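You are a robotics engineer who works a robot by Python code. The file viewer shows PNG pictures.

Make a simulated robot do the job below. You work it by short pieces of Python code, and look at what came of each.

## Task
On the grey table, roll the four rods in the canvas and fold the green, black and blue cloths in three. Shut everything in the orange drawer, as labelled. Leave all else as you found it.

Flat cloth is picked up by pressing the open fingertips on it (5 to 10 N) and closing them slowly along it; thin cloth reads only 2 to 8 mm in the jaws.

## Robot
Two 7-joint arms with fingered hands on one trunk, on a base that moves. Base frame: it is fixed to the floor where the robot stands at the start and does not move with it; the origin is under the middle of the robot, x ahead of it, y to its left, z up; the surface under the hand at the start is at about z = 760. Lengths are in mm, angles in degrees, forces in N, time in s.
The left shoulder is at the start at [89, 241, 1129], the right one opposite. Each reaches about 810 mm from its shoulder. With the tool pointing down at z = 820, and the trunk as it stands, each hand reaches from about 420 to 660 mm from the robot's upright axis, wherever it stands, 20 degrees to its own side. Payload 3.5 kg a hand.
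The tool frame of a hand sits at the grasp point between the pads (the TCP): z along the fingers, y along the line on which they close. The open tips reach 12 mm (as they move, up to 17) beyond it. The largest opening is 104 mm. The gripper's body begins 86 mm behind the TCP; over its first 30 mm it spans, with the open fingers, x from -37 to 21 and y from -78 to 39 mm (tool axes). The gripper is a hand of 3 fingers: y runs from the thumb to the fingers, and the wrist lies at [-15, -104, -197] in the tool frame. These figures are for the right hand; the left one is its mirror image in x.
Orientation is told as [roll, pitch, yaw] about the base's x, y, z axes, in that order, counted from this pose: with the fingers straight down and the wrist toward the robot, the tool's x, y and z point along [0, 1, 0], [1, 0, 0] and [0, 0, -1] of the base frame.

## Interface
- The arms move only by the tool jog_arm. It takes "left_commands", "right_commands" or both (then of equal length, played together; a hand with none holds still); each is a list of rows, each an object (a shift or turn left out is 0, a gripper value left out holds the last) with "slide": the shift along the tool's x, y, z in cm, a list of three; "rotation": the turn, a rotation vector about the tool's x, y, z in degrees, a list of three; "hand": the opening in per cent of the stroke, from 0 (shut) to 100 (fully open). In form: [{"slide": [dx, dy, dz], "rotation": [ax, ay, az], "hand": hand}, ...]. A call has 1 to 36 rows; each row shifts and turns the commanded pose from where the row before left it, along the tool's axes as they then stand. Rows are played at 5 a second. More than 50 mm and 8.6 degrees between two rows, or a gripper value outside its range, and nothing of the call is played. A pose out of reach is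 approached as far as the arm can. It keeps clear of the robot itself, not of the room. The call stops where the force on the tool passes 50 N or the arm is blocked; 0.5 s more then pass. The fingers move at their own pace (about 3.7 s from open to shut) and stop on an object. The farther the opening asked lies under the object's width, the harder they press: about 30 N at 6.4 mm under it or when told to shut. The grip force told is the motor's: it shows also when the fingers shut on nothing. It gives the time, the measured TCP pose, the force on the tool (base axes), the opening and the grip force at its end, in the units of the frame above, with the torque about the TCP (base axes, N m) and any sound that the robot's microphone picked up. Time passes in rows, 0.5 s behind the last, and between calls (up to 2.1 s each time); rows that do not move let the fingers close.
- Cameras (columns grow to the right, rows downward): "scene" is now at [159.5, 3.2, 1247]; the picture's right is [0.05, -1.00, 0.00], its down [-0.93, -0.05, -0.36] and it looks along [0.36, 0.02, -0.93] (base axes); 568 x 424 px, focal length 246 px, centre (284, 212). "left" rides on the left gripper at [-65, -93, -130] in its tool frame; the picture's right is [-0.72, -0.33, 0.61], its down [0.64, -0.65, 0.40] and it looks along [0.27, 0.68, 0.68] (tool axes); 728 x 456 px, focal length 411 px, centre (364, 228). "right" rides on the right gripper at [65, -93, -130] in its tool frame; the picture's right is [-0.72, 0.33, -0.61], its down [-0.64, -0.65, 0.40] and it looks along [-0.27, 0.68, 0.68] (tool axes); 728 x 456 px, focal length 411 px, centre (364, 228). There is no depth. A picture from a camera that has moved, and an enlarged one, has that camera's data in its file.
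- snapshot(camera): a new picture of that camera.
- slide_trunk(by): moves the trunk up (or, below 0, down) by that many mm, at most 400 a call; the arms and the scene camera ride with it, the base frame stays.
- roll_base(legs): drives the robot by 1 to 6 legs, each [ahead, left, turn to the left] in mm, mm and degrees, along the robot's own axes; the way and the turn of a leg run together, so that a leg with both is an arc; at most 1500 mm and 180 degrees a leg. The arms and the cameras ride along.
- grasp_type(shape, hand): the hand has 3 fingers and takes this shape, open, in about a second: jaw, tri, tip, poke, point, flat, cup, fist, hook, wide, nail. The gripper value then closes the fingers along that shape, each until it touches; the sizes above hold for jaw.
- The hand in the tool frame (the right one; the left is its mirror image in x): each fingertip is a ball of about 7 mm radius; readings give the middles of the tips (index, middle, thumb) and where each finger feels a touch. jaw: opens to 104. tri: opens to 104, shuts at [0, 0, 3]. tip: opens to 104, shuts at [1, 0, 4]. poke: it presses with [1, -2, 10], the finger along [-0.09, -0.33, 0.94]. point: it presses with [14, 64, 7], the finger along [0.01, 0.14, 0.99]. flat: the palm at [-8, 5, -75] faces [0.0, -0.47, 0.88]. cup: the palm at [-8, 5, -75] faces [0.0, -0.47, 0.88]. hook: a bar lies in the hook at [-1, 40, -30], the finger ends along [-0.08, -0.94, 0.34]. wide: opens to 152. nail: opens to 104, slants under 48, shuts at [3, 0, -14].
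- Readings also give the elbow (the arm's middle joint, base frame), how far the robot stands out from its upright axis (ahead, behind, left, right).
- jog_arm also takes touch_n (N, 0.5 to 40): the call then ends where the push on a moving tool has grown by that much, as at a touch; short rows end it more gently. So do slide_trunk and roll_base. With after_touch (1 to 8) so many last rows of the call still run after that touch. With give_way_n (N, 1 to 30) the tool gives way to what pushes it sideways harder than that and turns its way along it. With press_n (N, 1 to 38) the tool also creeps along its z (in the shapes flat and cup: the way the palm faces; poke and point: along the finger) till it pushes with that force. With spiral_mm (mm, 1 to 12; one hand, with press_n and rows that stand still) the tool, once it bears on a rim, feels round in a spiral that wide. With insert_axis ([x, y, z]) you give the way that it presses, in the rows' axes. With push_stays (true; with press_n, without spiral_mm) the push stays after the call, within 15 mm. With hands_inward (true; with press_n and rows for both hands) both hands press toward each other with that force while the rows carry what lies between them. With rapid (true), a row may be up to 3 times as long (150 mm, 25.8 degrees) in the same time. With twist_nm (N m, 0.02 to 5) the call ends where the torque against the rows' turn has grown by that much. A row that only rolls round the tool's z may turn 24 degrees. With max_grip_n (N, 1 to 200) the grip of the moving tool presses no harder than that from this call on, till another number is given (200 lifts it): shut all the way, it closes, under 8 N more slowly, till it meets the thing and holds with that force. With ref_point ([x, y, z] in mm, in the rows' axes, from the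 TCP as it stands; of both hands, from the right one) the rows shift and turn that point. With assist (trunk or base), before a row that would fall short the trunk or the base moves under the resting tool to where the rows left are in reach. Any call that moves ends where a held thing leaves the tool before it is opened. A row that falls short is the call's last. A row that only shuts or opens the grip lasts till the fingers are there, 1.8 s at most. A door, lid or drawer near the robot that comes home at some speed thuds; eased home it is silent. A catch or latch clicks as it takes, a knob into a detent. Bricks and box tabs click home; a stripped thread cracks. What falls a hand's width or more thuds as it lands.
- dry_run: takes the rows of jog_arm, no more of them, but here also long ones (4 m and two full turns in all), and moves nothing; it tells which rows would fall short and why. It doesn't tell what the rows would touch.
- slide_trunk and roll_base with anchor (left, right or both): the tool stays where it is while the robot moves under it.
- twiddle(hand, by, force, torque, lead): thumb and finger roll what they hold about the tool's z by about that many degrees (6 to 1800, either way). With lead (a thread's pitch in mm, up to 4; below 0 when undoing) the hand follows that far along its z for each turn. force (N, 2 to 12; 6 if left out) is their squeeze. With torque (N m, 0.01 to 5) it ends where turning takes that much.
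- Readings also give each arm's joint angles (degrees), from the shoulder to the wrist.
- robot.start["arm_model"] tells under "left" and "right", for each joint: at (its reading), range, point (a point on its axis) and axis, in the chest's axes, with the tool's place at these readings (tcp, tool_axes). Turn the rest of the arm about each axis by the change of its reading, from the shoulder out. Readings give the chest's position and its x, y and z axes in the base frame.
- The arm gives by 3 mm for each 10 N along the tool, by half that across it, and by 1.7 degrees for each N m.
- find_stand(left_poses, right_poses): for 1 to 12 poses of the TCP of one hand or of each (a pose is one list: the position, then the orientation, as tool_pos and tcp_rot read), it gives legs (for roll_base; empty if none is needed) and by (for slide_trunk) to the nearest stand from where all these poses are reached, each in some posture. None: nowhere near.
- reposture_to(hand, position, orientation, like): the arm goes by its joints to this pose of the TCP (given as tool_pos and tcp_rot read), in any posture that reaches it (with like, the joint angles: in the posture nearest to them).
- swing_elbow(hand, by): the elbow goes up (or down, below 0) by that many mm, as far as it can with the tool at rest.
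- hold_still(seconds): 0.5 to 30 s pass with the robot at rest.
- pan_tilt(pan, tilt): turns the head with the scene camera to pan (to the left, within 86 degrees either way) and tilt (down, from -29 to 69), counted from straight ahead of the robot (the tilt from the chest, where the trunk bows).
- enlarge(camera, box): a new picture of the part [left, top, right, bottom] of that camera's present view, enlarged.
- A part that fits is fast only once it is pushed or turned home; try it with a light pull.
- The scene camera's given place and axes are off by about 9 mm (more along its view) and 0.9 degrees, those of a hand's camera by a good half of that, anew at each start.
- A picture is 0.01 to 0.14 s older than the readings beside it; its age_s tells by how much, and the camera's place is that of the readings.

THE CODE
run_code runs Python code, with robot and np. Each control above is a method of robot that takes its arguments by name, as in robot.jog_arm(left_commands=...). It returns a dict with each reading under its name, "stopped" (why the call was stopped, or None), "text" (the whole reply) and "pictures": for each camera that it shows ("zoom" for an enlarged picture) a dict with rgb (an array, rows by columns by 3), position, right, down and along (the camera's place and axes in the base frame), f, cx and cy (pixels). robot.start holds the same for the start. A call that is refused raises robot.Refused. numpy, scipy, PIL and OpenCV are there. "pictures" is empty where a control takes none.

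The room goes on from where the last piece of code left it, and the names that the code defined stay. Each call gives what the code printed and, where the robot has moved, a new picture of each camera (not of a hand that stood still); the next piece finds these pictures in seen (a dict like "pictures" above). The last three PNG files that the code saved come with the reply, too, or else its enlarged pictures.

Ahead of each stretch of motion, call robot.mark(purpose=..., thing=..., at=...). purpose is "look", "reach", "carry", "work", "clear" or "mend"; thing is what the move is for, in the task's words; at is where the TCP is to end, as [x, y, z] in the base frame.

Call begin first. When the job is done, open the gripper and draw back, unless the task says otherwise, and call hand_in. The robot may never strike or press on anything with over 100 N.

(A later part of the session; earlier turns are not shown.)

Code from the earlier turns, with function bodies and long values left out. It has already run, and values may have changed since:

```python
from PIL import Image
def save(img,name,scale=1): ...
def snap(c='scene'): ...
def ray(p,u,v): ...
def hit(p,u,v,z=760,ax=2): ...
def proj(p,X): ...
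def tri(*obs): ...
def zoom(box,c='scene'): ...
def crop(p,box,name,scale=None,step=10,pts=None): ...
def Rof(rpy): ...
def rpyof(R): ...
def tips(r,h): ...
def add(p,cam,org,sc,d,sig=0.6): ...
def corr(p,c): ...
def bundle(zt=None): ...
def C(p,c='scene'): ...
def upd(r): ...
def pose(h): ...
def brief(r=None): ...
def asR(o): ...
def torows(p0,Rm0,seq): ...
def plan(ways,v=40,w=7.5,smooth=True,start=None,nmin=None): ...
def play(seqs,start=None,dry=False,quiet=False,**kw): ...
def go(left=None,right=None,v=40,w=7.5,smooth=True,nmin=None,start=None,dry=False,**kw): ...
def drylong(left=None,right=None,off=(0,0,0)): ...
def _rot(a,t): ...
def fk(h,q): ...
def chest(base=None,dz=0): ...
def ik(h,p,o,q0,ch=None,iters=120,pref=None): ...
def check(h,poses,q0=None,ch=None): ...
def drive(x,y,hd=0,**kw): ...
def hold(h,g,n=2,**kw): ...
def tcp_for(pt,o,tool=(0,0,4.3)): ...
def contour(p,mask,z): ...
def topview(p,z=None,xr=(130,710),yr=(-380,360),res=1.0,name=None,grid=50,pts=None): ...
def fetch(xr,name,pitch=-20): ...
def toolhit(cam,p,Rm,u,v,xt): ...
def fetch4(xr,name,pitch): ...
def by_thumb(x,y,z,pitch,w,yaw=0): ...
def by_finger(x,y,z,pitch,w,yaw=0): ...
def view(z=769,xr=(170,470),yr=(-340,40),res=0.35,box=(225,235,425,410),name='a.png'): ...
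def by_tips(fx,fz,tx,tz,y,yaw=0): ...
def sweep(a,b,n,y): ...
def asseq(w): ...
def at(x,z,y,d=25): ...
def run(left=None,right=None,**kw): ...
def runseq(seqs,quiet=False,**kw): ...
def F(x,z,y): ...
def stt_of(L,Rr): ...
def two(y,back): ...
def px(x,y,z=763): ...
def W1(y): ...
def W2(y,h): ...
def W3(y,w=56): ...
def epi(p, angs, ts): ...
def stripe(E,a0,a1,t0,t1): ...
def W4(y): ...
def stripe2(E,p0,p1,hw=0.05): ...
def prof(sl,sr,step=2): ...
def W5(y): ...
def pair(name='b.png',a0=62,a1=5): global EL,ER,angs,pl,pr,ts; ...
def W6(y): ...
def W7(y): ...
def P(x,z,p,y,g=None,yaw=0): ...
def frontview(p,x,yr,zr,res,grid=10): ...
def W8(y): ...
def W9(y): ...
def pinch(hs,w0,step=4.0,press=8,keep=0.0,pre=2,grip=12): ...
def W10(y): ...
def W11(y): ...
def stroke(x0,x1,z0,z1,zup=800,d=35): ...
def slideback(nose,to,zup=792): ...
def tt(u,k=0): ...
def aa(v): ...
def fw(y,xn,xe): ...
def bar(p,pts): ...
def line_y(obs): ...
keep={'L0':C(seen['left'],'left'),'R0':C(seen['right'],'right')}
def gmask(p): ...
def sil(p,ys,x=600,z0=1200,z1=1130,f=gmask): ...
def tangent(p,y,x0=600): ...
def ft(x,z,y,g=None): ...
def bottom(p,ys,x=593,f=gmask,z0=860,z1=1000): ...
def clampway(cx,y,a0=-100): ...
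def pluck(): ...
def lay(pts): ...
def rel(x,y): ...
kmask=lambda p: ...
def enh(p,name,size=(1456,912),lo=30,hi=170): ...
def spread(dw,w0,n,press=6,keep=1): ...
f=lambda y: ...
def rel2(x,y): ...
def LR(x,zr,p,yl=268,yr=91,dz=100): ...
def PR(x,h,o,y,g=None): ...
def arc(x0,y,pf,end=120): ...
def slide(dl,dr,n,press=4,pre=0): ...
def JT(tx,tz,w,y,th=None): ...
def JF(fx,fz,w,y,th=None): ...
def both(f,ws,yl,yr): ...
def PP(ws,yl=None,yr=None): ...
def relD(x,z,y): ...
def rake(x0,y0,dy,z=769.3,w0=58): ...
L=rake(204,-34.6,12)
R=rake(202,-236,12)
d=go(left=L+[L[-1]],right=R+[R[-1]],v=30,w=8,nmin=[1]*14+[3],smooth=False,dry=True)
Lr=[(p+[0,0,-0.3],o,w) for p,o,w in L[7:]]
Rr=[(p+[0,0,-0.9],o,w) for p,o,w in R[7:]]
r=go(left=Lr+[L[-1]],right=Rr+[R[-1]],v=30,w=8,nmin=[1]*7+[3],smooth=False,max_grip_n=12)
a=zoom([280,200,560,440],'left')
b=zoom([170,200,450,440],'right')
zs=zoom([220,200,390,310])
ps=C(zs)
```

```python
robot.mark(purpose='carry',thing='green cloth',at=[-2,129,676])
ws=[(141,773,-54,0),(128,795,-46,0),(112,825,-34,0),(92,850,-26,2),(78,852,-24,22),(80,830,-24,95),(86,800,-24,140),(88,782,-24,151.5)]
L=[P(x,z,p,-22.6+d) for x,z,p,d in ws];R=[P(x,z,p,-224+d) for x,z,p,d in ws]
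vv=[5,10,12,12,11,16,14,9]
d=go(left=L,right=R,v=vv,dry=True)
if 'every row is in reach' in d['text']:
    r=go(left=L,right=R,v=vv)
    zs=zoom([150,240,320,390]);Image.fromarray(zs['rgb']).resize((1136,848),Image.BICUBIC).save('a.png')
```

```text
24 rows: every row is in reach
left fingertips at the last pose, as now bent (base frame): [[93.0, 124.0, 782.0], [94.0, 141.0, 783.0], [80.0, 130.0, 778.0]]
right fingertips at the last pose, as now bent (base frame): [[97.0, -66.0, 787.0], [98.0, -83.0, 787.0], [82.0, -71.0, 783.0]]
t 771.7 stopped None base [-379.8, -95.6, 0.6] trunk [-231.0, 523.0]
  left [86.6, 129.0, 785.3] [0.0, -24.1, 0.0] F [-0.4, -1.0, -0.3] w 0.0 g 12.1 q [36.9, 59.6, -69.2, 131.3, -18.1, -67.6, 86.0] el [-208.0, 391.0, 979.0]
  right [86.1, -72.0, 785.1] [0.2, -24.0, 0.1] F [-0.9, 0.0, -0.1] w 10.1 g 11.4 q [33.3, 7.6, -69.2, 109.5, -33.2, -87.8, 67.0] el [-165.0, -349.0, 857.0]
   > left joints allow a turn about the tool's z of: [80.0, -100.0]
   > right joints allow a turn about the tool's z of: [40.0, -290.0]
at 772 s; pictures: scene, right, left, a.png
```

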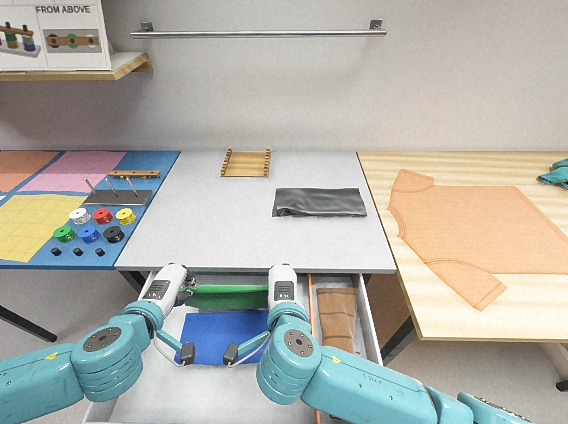

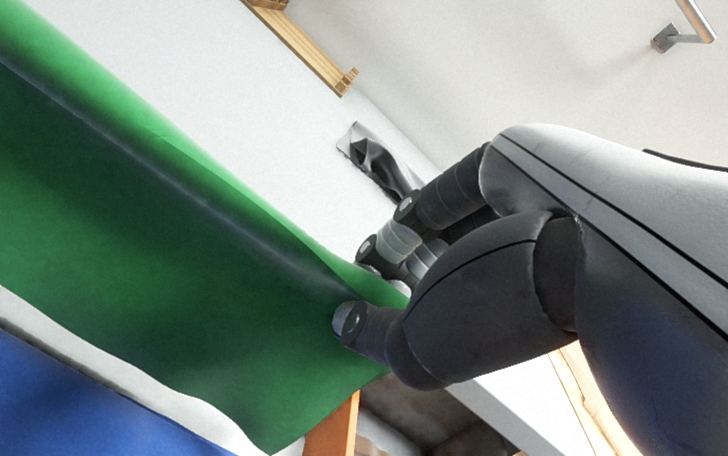

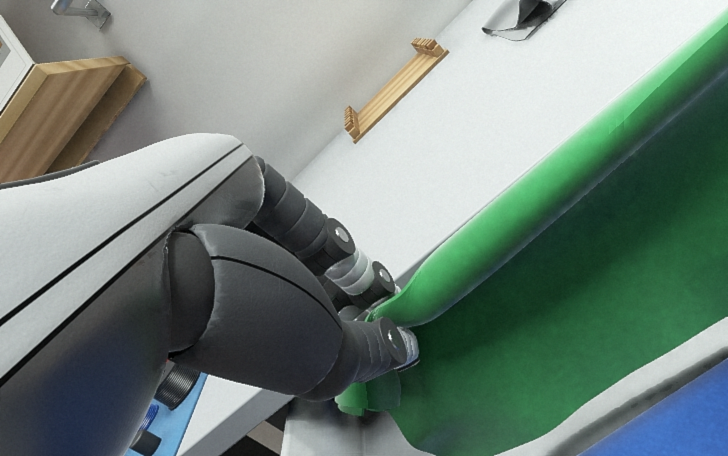

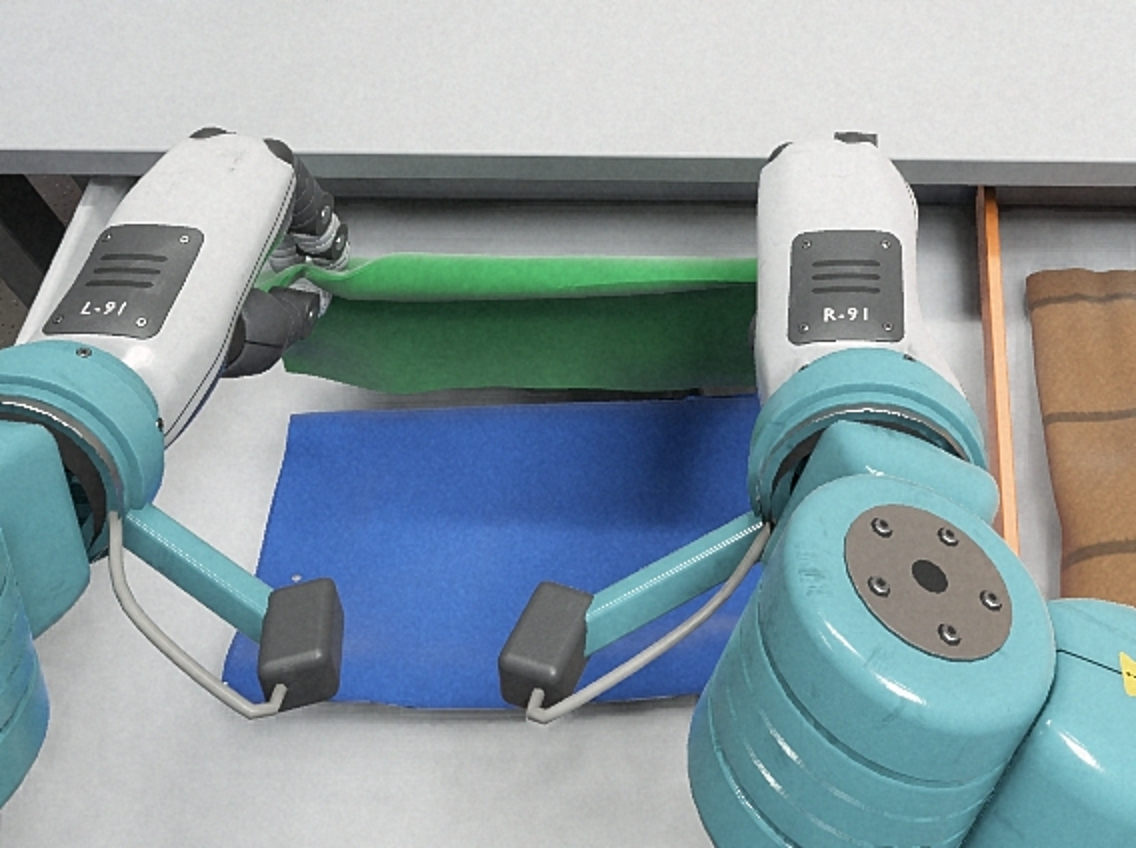

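```python
yL,yR=129,-72.4
L,R=PP([(86,766,-24),(66,751,-22),(38,720,-19),(12,692,-16),(-2,678,-15)])
r=go(left=L,right=R,v=[7,10,12,11,6])
print(tips(r,'left'),tips(r,'right'))
zs=zoom([150,270,320,400]);Image.fromarray(zs['rgb']).resize((1136,848),Image.BICUBIC).save('a.png')
```

```text
t 776.3 stopped None base [-379.8, -95.6, 0.6] trunk [-231.0, 523.0]
  left [-2.3, 129.6, 681.9] [-0.3, -14.9, 0.2] F [-0.3, -1.0, -0.1] w 0.0 g 12.2 q [24.6, 58.2, -75.8, 125.1, -28.7, -65.1, 94.5] el [-244.0, 386.0, 957.0]
  right [-1.8, -72.1, 681.3] [0.0, -15.1, 0.1] F [-0.8, 1.1, 0.1] w 10.1 g 12.1 q [22.6, 9.5, -75.7, 103.5, -36.9, -84.5, 76.7] el [-221.0, -359.0, 838.0]
   > left joints allow a turn about the tool's z of: [90.0, -110.0]
   > right joints allow a turn about the tool's z of: [30.0, -120.0]
[[  2.9 124.2 677.9]
 [  2.1 140.9 679.1]
 [-11.1 129.8 675.3]] [[  7.9 -65.3 680.1]
 [  8.3 -82.8 681.3]
 [ -6.8 -71.3 678.9]]
at 776 s; pictures: scene, right, left, a.png
```

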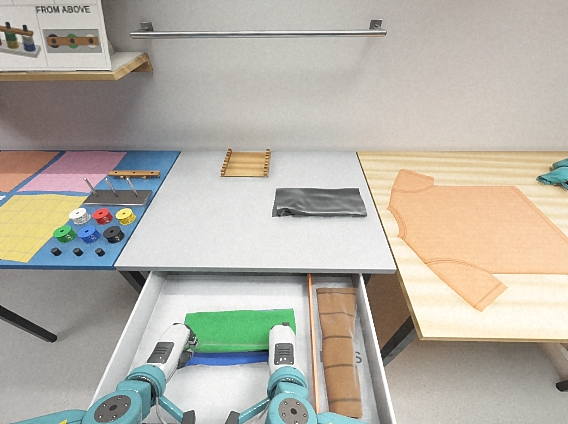

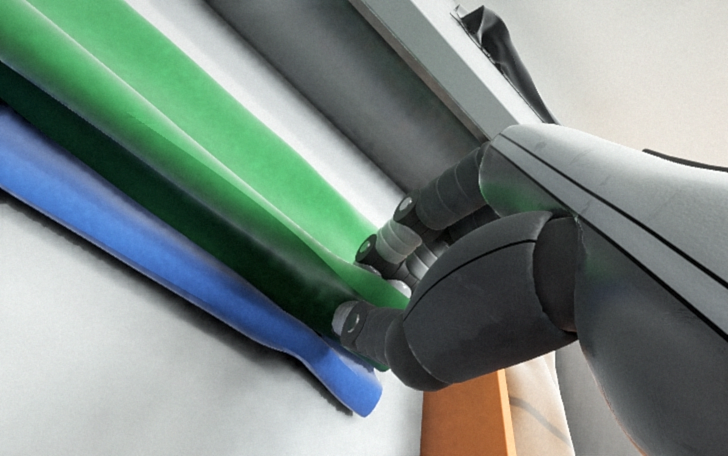

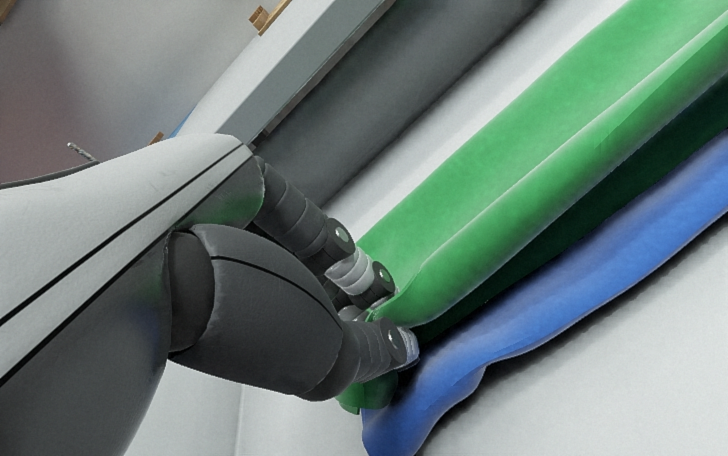

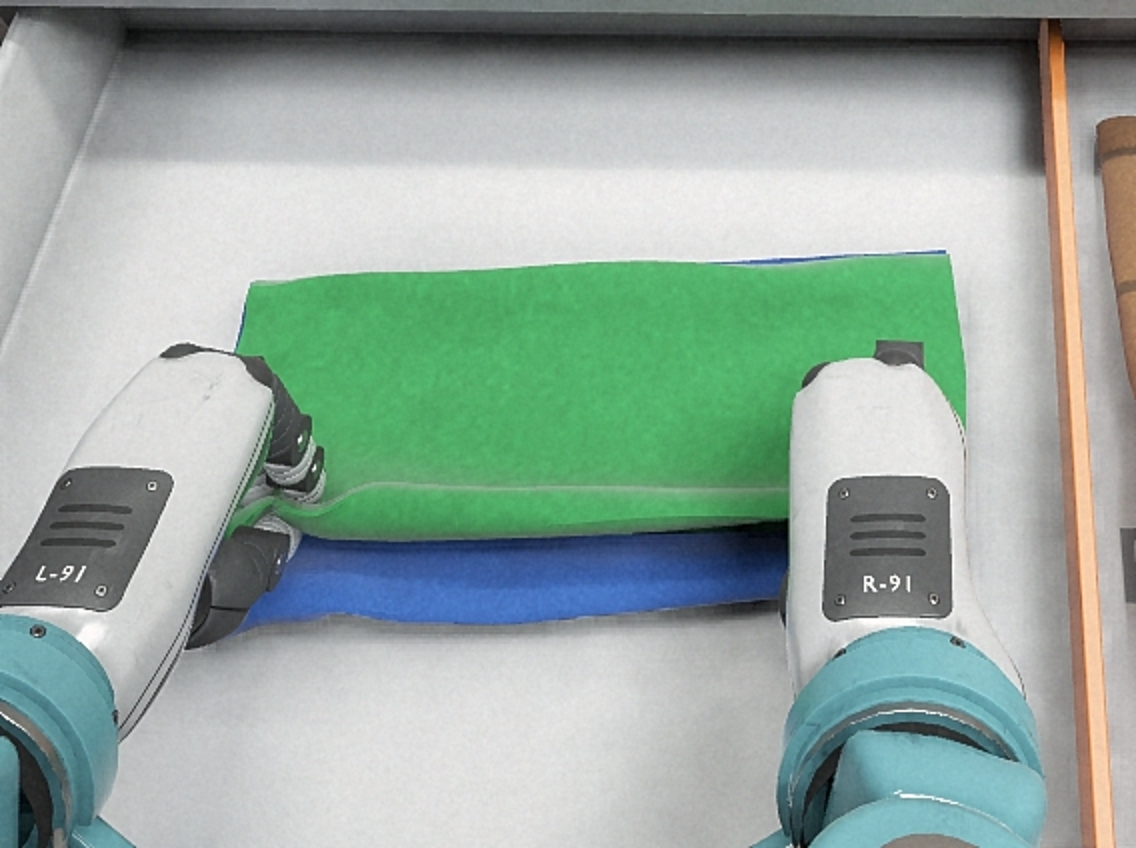

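```python
robot.mark(purpose='clear',thing='green cloth',at=[20,110,790])
def relD(x,z,y,w0=12): return [JF(x,z+0.5,w0,y,12),JF(x-1,z+0.5,32,y,7),JF(x-12,z-1,32,y,6),JF(x-16,z+16,32,y,6)]
L=relD(3,678,129)+[P(25,770,-10,105,32)]
R=relD(7,679,-72.4,16)+[P(25,770,-10,-96,32)]
r=run(left=L,right=R,v=[3,3,5,10,26],nmin=[2,4,0,0,0])
zs=zoom([150,280,320,400]);topview(C(zs),z=662,xr=(-60,160),yr=(-160,220),res=0.33,name='a.png',grid=20)
robot.mark(purpose='reach',thing='black cloth',at=[345,-70,790])
L=[P(90,830,-12,50,32),P(200,835,-15,-30,32),P(285,820,-18,-62,32)]
R=[P(90,830,-12,-152,32),P(200,835,-15,-236,32),P(285,820,-18,-275,32)]
r=run(left=L,right=R,v=[34,38,28])
zs=zoom([250,175,380,240]);Image.fromarray(zs['rgb']).resize((1136,848),Image.BICUBIC).save('b.png')
```

```text
t 779.8 stopped None base [-379.9, -95.6, 0.6] trunk [-231.0, 523.0]
  left [24.1, 104.8, 773.4] [0.2, -9.7, 0.1] F [-0.4, 0.3, -0.3] w 32.7 g 0.0 q [37.9, 57.2, -70.5, 138.9, -3.2, -79.6, 79.8] el [-201.0, 383.0, 971.0]
  right [24.3, -96.2, 773.7] [0.1, -9.8, 0.1] F [-0.9, 0.2, -0.1] w 32.5 g 0.0 q [29.1, 10.0, -66.6, 120.1, -22.6, -98.6, 61.8] el [-184.0, -363.0, 850.0]
   > left joints allow a turn about the tool's z of: [300.0, -40.0]
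   > right joints allow a turn about the tool's z of: [40.0, -280.0]
t 782.4 stopped None base [-379.8, -95.6, 0.6] trunk [-231.0, 523.0]
  left [283.2, -63.1, 823.7] [0.2, -17.7, -0.1] F [-0.8, 0.0, -0.4] w 32.7 g 0.0 q [66.1, 11.4, -67.8, 79.5, 5.0, -68.9, 66.0] el [-40.0, 179.0, 969.0]
  right [283.1, -275.6, 824.5] [-0.4, -18.0, -0.1] F [-0.8, -0.3, -0.3] w 32.5 g 0.0 q [48.6, 25.5, -40.7, 92.8, 7.0, -63.6, 43.4] el [-100.0, -449.0, 924.0]
   > left joints allow a turn about the tool's z of: [110.0, -70.0]
   > right joints allow a turn about the tool's z of: [120.0, -120.0]
at 782 s; pictures: scene, right, left, a.png, b.png
```

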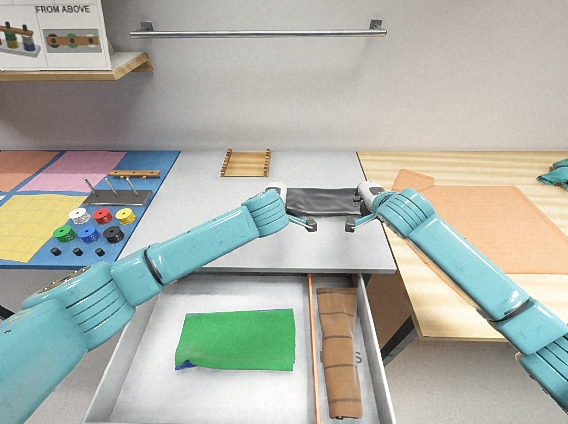

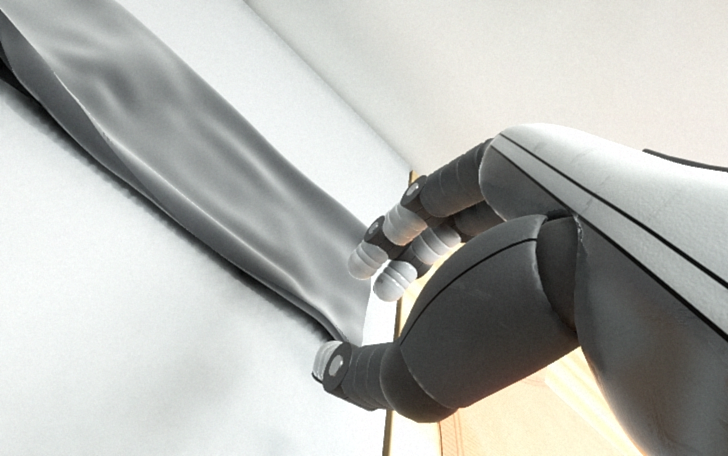

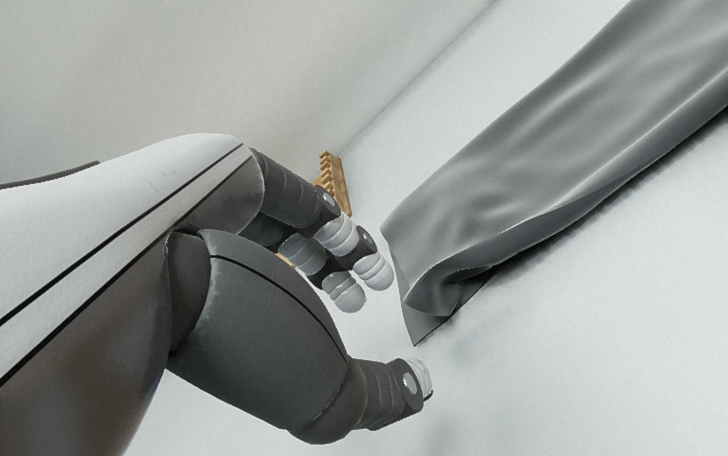

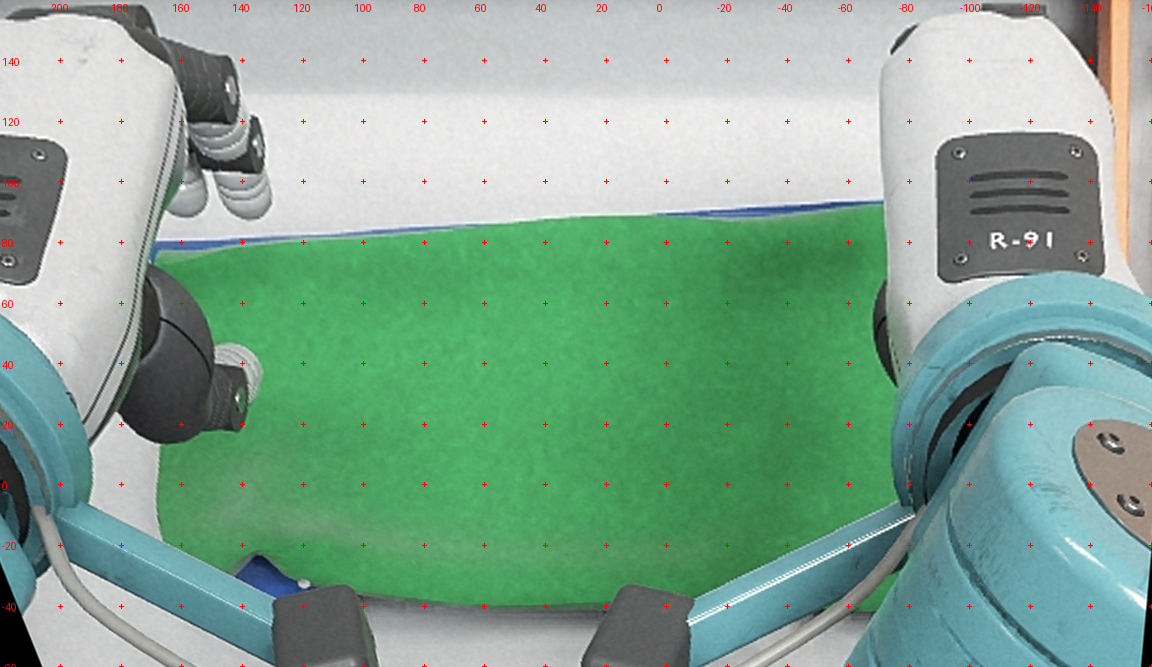

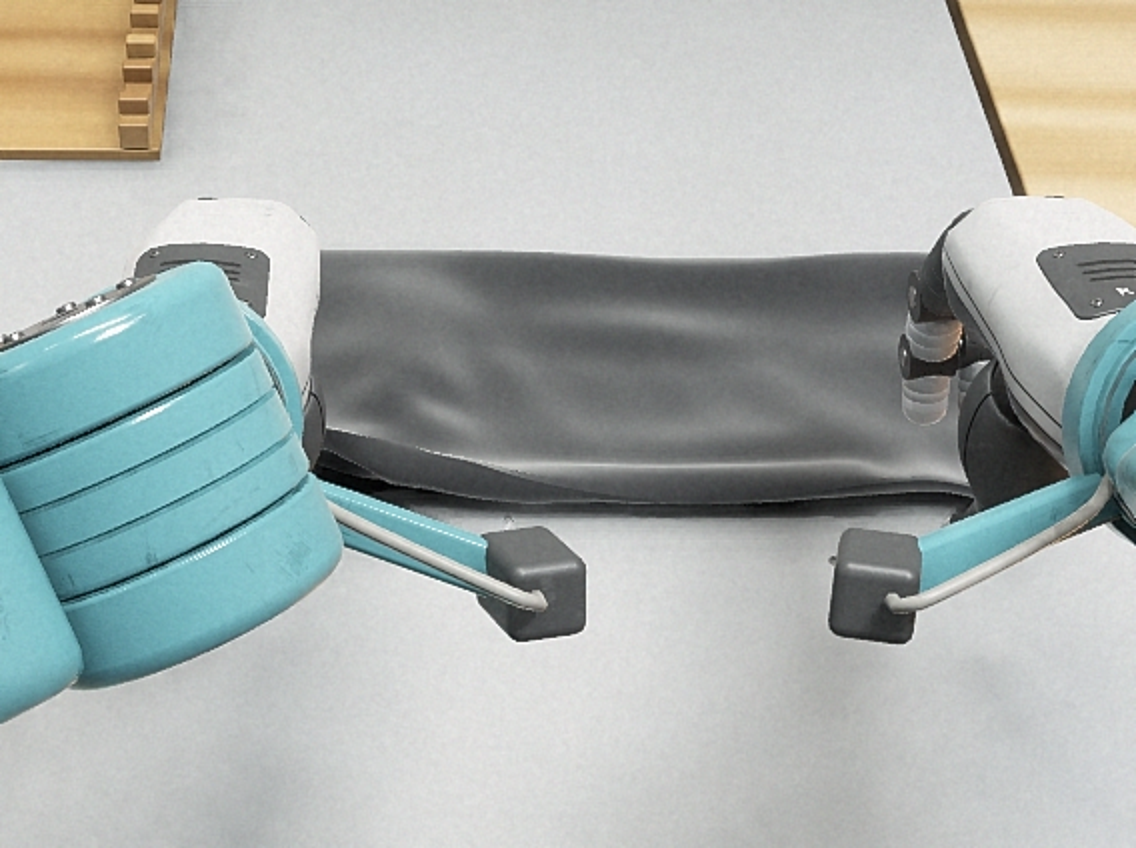

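```python
a=zoom([370,200,570,360],'left');enh(a,'a.png',lo=10,hi=190);keep['kl2']=a
b=zoom([150,160,400,380],'right');enh(b,'b.png',lo=10,hi=220);keep['kr2']=b
c=zoom([490,60,728,280],'left');enh(c,'c.png',lo=10,hi=190)
zg=zoom([165,295,305,385]);keep['green_in']=zg
```

```text
at 782 s; pictures: a.png, b.png, c.png
```

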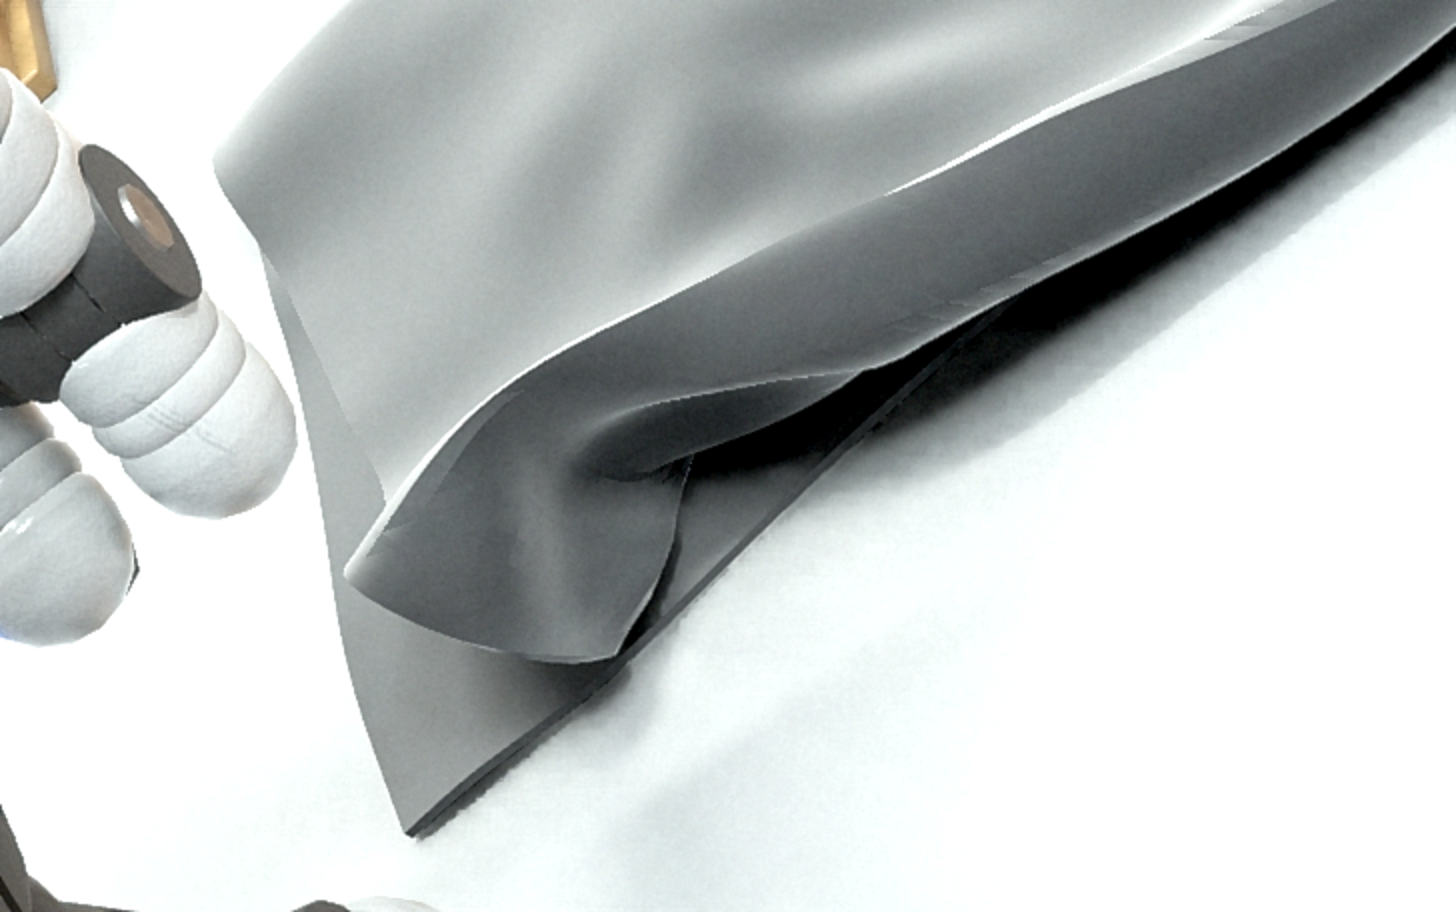

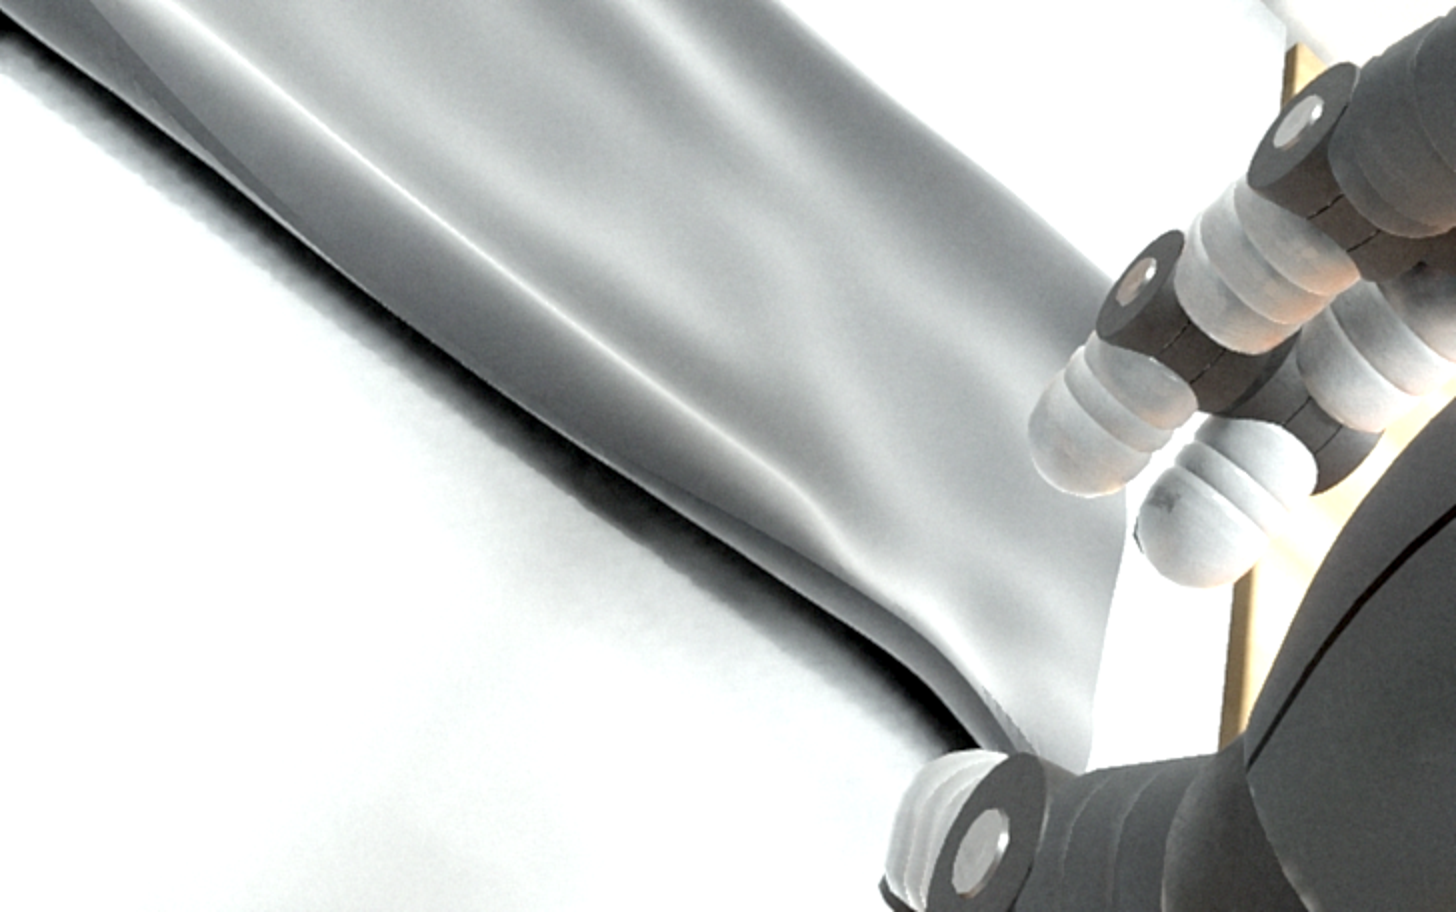

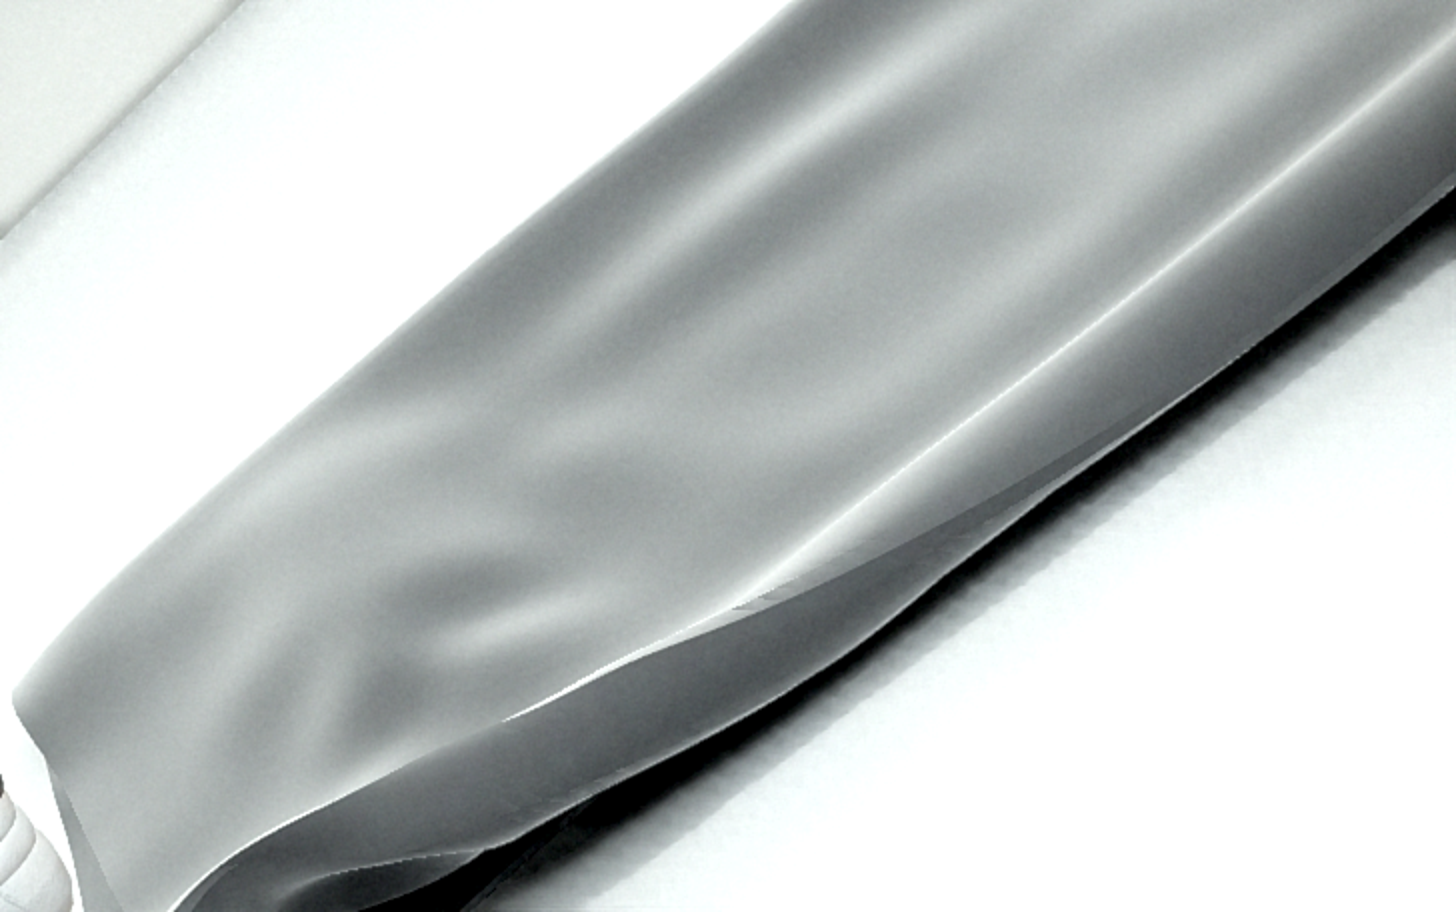

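```python
a=C(keep['kl2'],'left');b=C(keep['kr2'],'right');sc=C(snap('scene'))
O=sc['position']+[2.6,-4.3,0]
def tri2(pt,p,u,v):
    o1=O;d1=np.array(pt,float)-O;d1/=np.linalg.norm(d1);o2,d2=ray(p,u,v)
    A=np.zeros((3,3));bb=np.zeros(3)
    for o,d in((o1,d1),(o2,d2)):
        M=np.eye(3)-np.outer(d,d);A+=M;bb+=M@o
    X=np.linalg.solve(A,bb);return np.round(X,1),np.round(proj(p,X)-[u,v],1)
print('B corner',tri2([326,-42,762],a,410/2,835/2),hit(a,410/2,835/2,760))
print('tip',tri2([328,-70,762],a,617/2,657/2))
print('ridge end',tri2([357,-54,762],a,347/2,572/2))
print('ridge apex',tri2([364,-80,762],a,540/2,365/2))
print('kink',tri2([350,-78,762],a,585/2,455/2))
print('B edge',[np.round(hit(a,u/2,v/2,760)) for u,v in((620,665),(770,520),(900,395),(1000,310))])
pl=C(snap('left'),'left');pr=C(snap('right'),'right')
for nm,pt,uv in (('ridge mid',[346,-200,762],(672,118)),('low mid',[327,-200,762],(690,135))): print(nm,tri2(pt,pl,*uv))
for nm,pt,uv in (('ridge r',[347,-262,762],(770,470)),('low r',[333,-285,762],(900,660))): print(nm,tri2(pt,b,uv[0]/2,uv[1]/2))
```

```text
B corner (array([322.6, -42.4, 766.1]), array([1.1, 1.9])) [329.5 -39.  760. ]
tip (array([322. , -70.3, 768.7]), array([1., 2.]))
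ridge end (array([331. , -56.2, 788.7]), array([1.3, 4.7]))
ridge apex (array([340.9, -81.1, 785.6]), array([0.6, 5.5]))
kink (array([335.2, -78.9, 778.1]), array([1.4, 5.9]))
B edge [array([331., -67., 760.]), array([334., -87., 760.]), array([ 337., -104.,  760.]), array([ 337., -117.,  760.])]
ridge mid (array([ 298.7, -191.3,  805.9]), array([-7.2, -3. ]))
low mid (array([ 294.1, -193. ,  795.6]), array([-1. , -0.5]))
ridge r (array([ 335.3, -257.6,  773.5]), array([2.1, 1.1]))
low r (array([ 306.2, -276.2,  788. ]), array([-1. , -6.1]))
at 782 s; pictures: none, as the robot has not moved
```

```python
for w,th in ((58,0),(80,0),(80,-2),(100,0)):
    L=[JF(360,805,w,-78,th+4),JF(366,770,w,-78,th)];R=[JF(360,805,w,-283,th+4),JF(366,770,w,-283,th)]
    print(w,th,np.round(L[-1][0]));d=go(left=L,right=R,v=15,dry=True)
```

```text
58 0 [330. -78. 774.]
6 rows: every row is in reach
left fingertips at the last pose, as now bent (base frame): [[353.0, -84.0, 770.0], [353.0, -67.0, 770.0], [306.0, -78.0, 770.0]]
right fingertips at the last pose, as now bent (base frame): [[353.0, -277.0, 770.0], [353.0, -294.0, 770.0], [306.0, -283.0, 771.0]]
80 0 [319. -78. 774.]
5 rows: every row is in reach
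left fingertips at the last pose, as now bent (base frame): [[342.0, -84.0, 770.0], [343.0, -67.0, 770.0], [295.0, -78.0, 770.0]]
right fingertips at the last pose, as now bent (base frame): [[342.0, -277.0, 770.0], [342.0, -294.0, 770.0], [295.0, -283.0, 771.0]]
80 -2 [319. -78. 775.]
5 rows: every row is in reach
left fingertips at the last pose, as now bent (base frame): [[343.0, -84.0, 770.0], [343.0, -67.0, 770.0], [296.0, -78.0, 773.0]]
right fingertips at the last pose, as now bent (base frame): [[342.0, -277.0, 771.0], [342.0, -294.0, 771.0], [295.0, -283.0, 773.0]]
100 0 [309. -78. 774.]
5 rows: every row is in reach
left fingertips at the last pose, as now bent (base frame): [[332.0, -84.0, 769.0], [332.0, -67.0, 769.0], [285.0, -78.0, 770.0]]
right fingertips at the last pose, as now bent (base frame): [[332.0, -277.0, 770.0], [332.0, -294.0, 770.0], [285.0, -283.0, 771.0]]
at 782 s; pictures: scene
```

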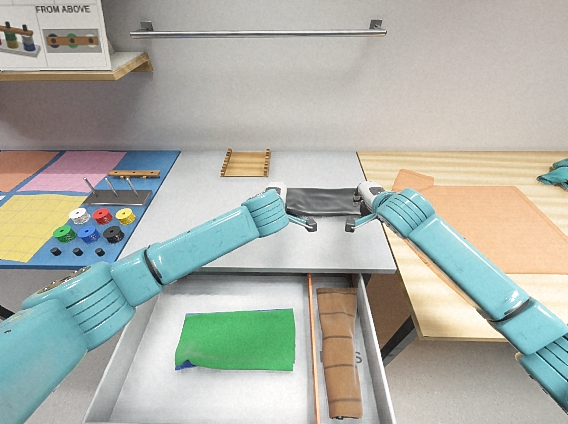

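```python
robot.mark(purpose='reach',thing='black cloth',at=[330,-74,774])
L=[JF(362,812,58,-72,4),JF(367,792,58,-74,-1),JF(367,773.5,58,-74,-2)]
R=[JF(362,812,58,-283,4),JF(366,792,58,-285,-1),JF(366,773.5,58,-285,-2)]
r=run(left=L,right=R,v=[18,12,7],nmin=[5,0,0])
robot.mark(purpose='work',thing='black cloth (smooth the fold)',at=[330,-64,773])
r=slide([0,11,0],[0,0,0],4,press=5,pre=4)
print(tips(r,'left'),tips(r,'right'))
a=zoom([280,170,600,420],'left');enh(a,'a.png',lo=10,hi=190)
b=zoom([120,160,440,400],'right');enh(b,'b.png',lo=10,hi=220)
```

```text
t 784.8 stopped None base [-379.9, -95.6, 0.6] trunk [-231.0, 523.0]
  left [331.1, -73.4, 779.0] [-0.1, 1.4, -0.1] F [-0.4, -0.5, 0.0] w 55.9 g 0.0 q [82.8, -16.4, -70.5, 9.4, 42.6, -45.8, 35.7] el [-21.0, 35.0, 1055.0]
  right [329.6, -284.4, 778.8] [0.5, 1.7, 0.0] F [-0.4, -0.2, 0.4] w 56.0 g 0.1 q [65.3, 13.8, -41.0, 53.3, 26.0, -62.1, 25.2] el [-35.0, -389.0, 978.0]
   > left joints allow a turn about the tool's z of: [20.0, 0.0]
   > right joints allow a turn about the tool's z of: [50.0, -40.0]
t 785.8 stopped None base [-379.8, -95.6, 0.6] trunk [-231.0, 523.0]
  left [330.2, -73.8, 774.6] [0.0, 1.1, -0.1] F [0.5, -0.3, 3.3] w 56.2 g 0.0 q [82.1, -16.0, -70.8, 10.3, 41.7, -45.4, 36.7] el [-22.0, 36.0, 1051.0]
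  right [329.9, -285.0, 774.4] [0.4, 1.5, -0.1] F [-0.3, -0.3, 3.3] w 56.0 g 0.1 q [65.1, 13.6, -41.0, 52.6, 25.6, -61.0, 25.2] el [-35.0, -388.0, 977.0]
   > left hand out of reach, approached as far as the arm can: row 3 (row 3: the arm is stretched; short by 0.0 mm and 0.0 degrees)
   > left joints allow a turn about the tool's z of: [20.0, 0.0]
   > right joints allow a turn about the tool's z of: [50.0, -40.0]
[[366.1 -80.6 769.7]
 [365.6 -63.1 769.2]
 [294.2 -73.4 772.5]] [[ 365.6 -278.9  769.4]
 [ 365.8 -296.2  769.8]
 [ 292.9 -286.   772.2]]
at 786 s; pictures: scene, right, left, a.png, b.png
```

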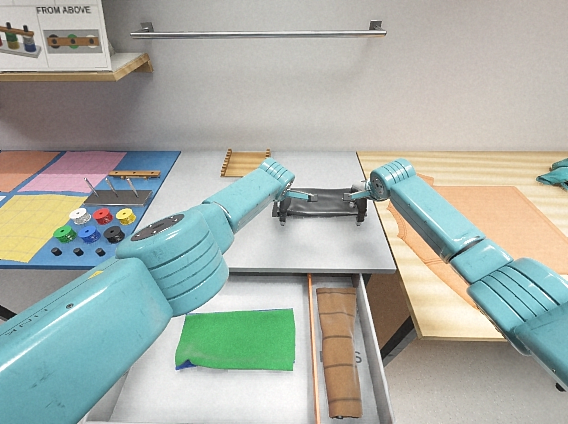

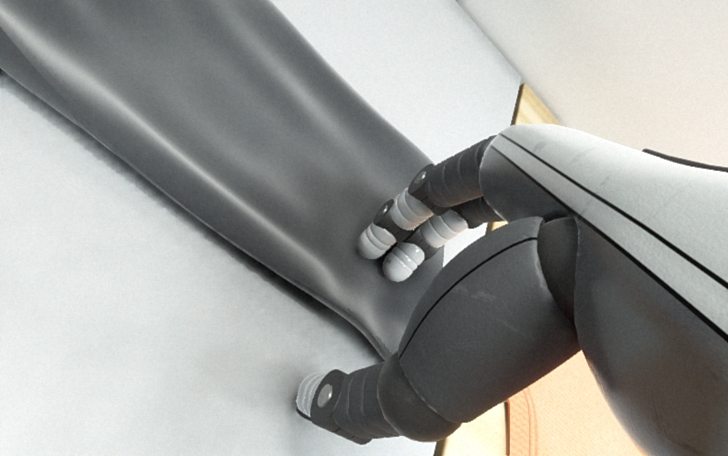

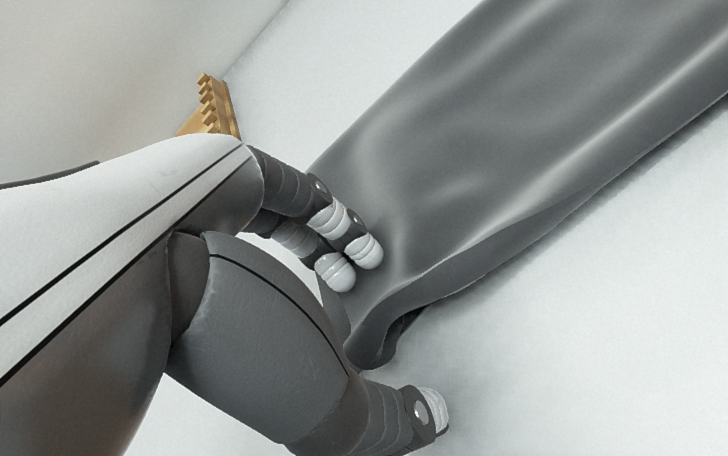

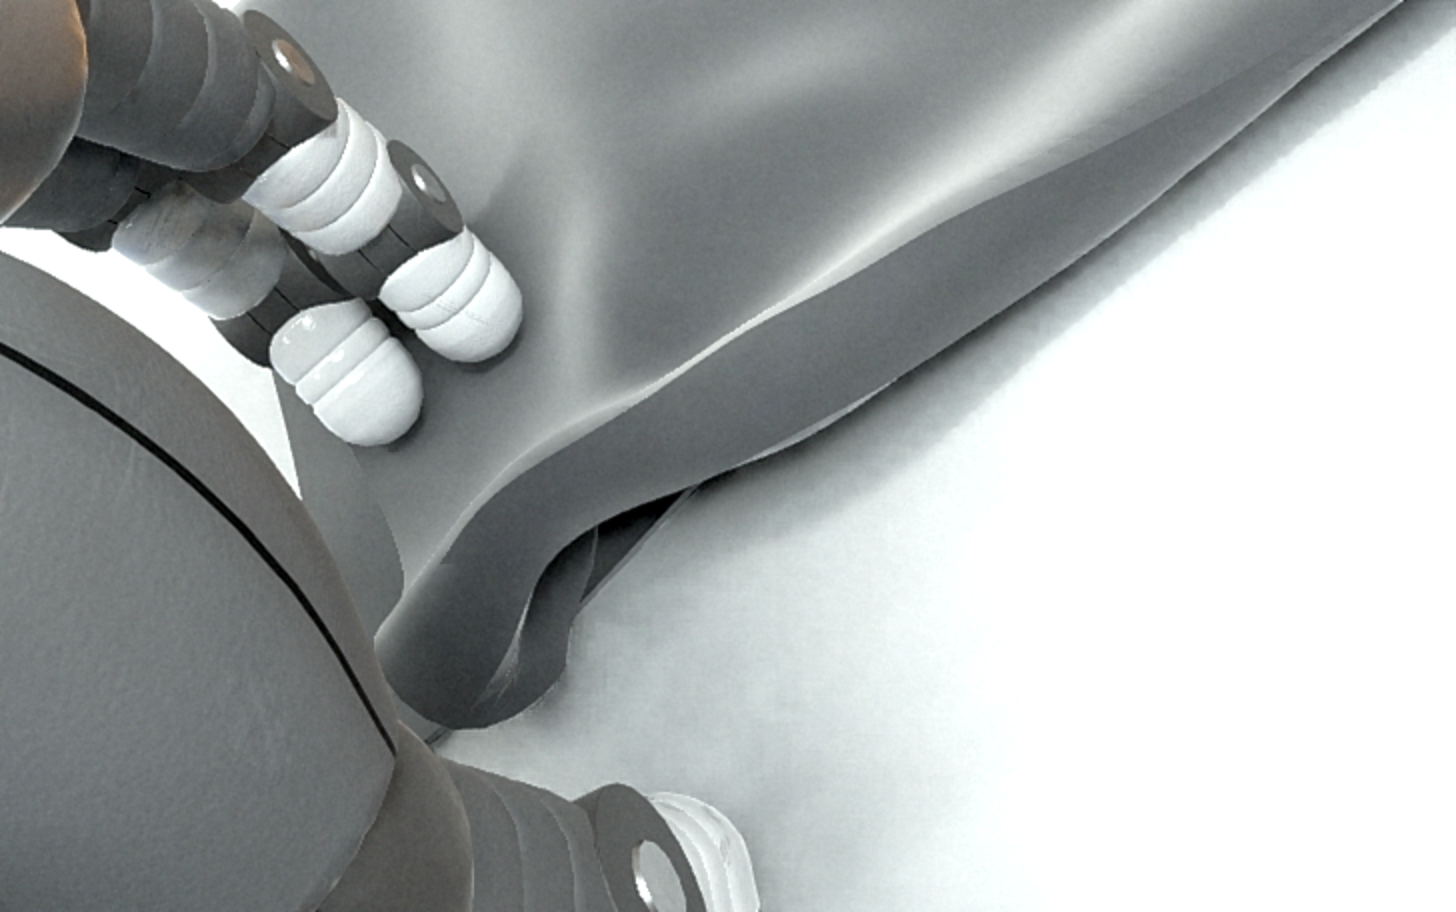

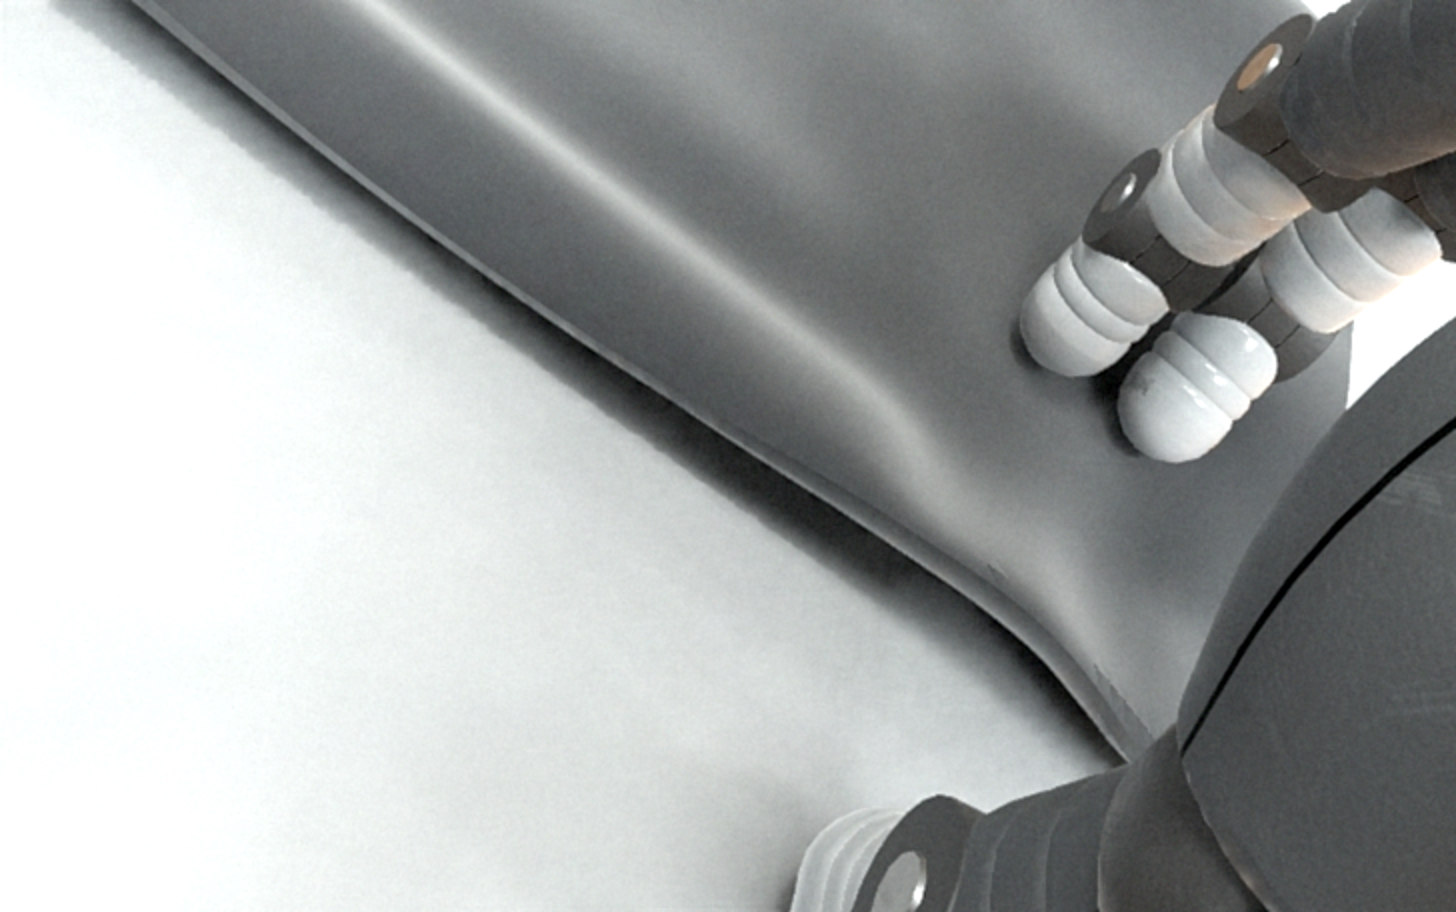

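```python
robot.mark(purpose='carry',thing='black cloth (slide to the table edge)',at=[168,-2,774])
r=slide([-160,72,0],[-161,61,0],15,press=4.5)
print(tips(r,'left'),tips(r,'right'))
a=zoom([280,170,600,420],'left');enh(a,'a.png',lo=10,hi=190)
b=zoom([120,160,440,400],'right');enh(b,'b.png',lo=10,hi=220)
zs=zoom([220,190,390,300]);ps=C(zs);topview(ps,z=762,xr=(110,340),yr=(-300,60),res=0.33,name='c.png',grid=20)
```

```text
t 789.4 stopped None base [-379.8, -95.6, 0.6] trunk [-231.0, 523.0]
  left [170.3, -2.7, 774.1] [-0.2, 0.8, -0.3] F [1.0, -3.1, 4.8] w 57.8 g 0.0 q [65.7, 27.8, -76.1, 99.7, 25.6, -77.6, 70.4] el [-61.0, 261.0, 981.0]
  right [169.3, -223.8, 774.7] [0.2, 1.3, 0.2] F [0.6, 1.9, 4.2] w 57.2 g 0.0 q [42.5, 22.2, -43.7, 103.0, 13.1, -84.5, 45.6] el [-121.0, -432.0, 903.0]
   > left joints allow a turn about the tool's z of: [130.0, -110.0]
   > right joints allow a turn about the tool's z of: [90.0, -140.0]
[[206.2  -9.6 769.4]
 [205.8   7.9 768.9]
 [133.7  -2.  771.6]] [[ 205.  -217.6  769.8]
 [ 204.2 -234.5  769.7]
 [ 132.3 -225.   772.3]]
at 790 s; pictures: scene, right, left, a.png, b.png, c.png
```

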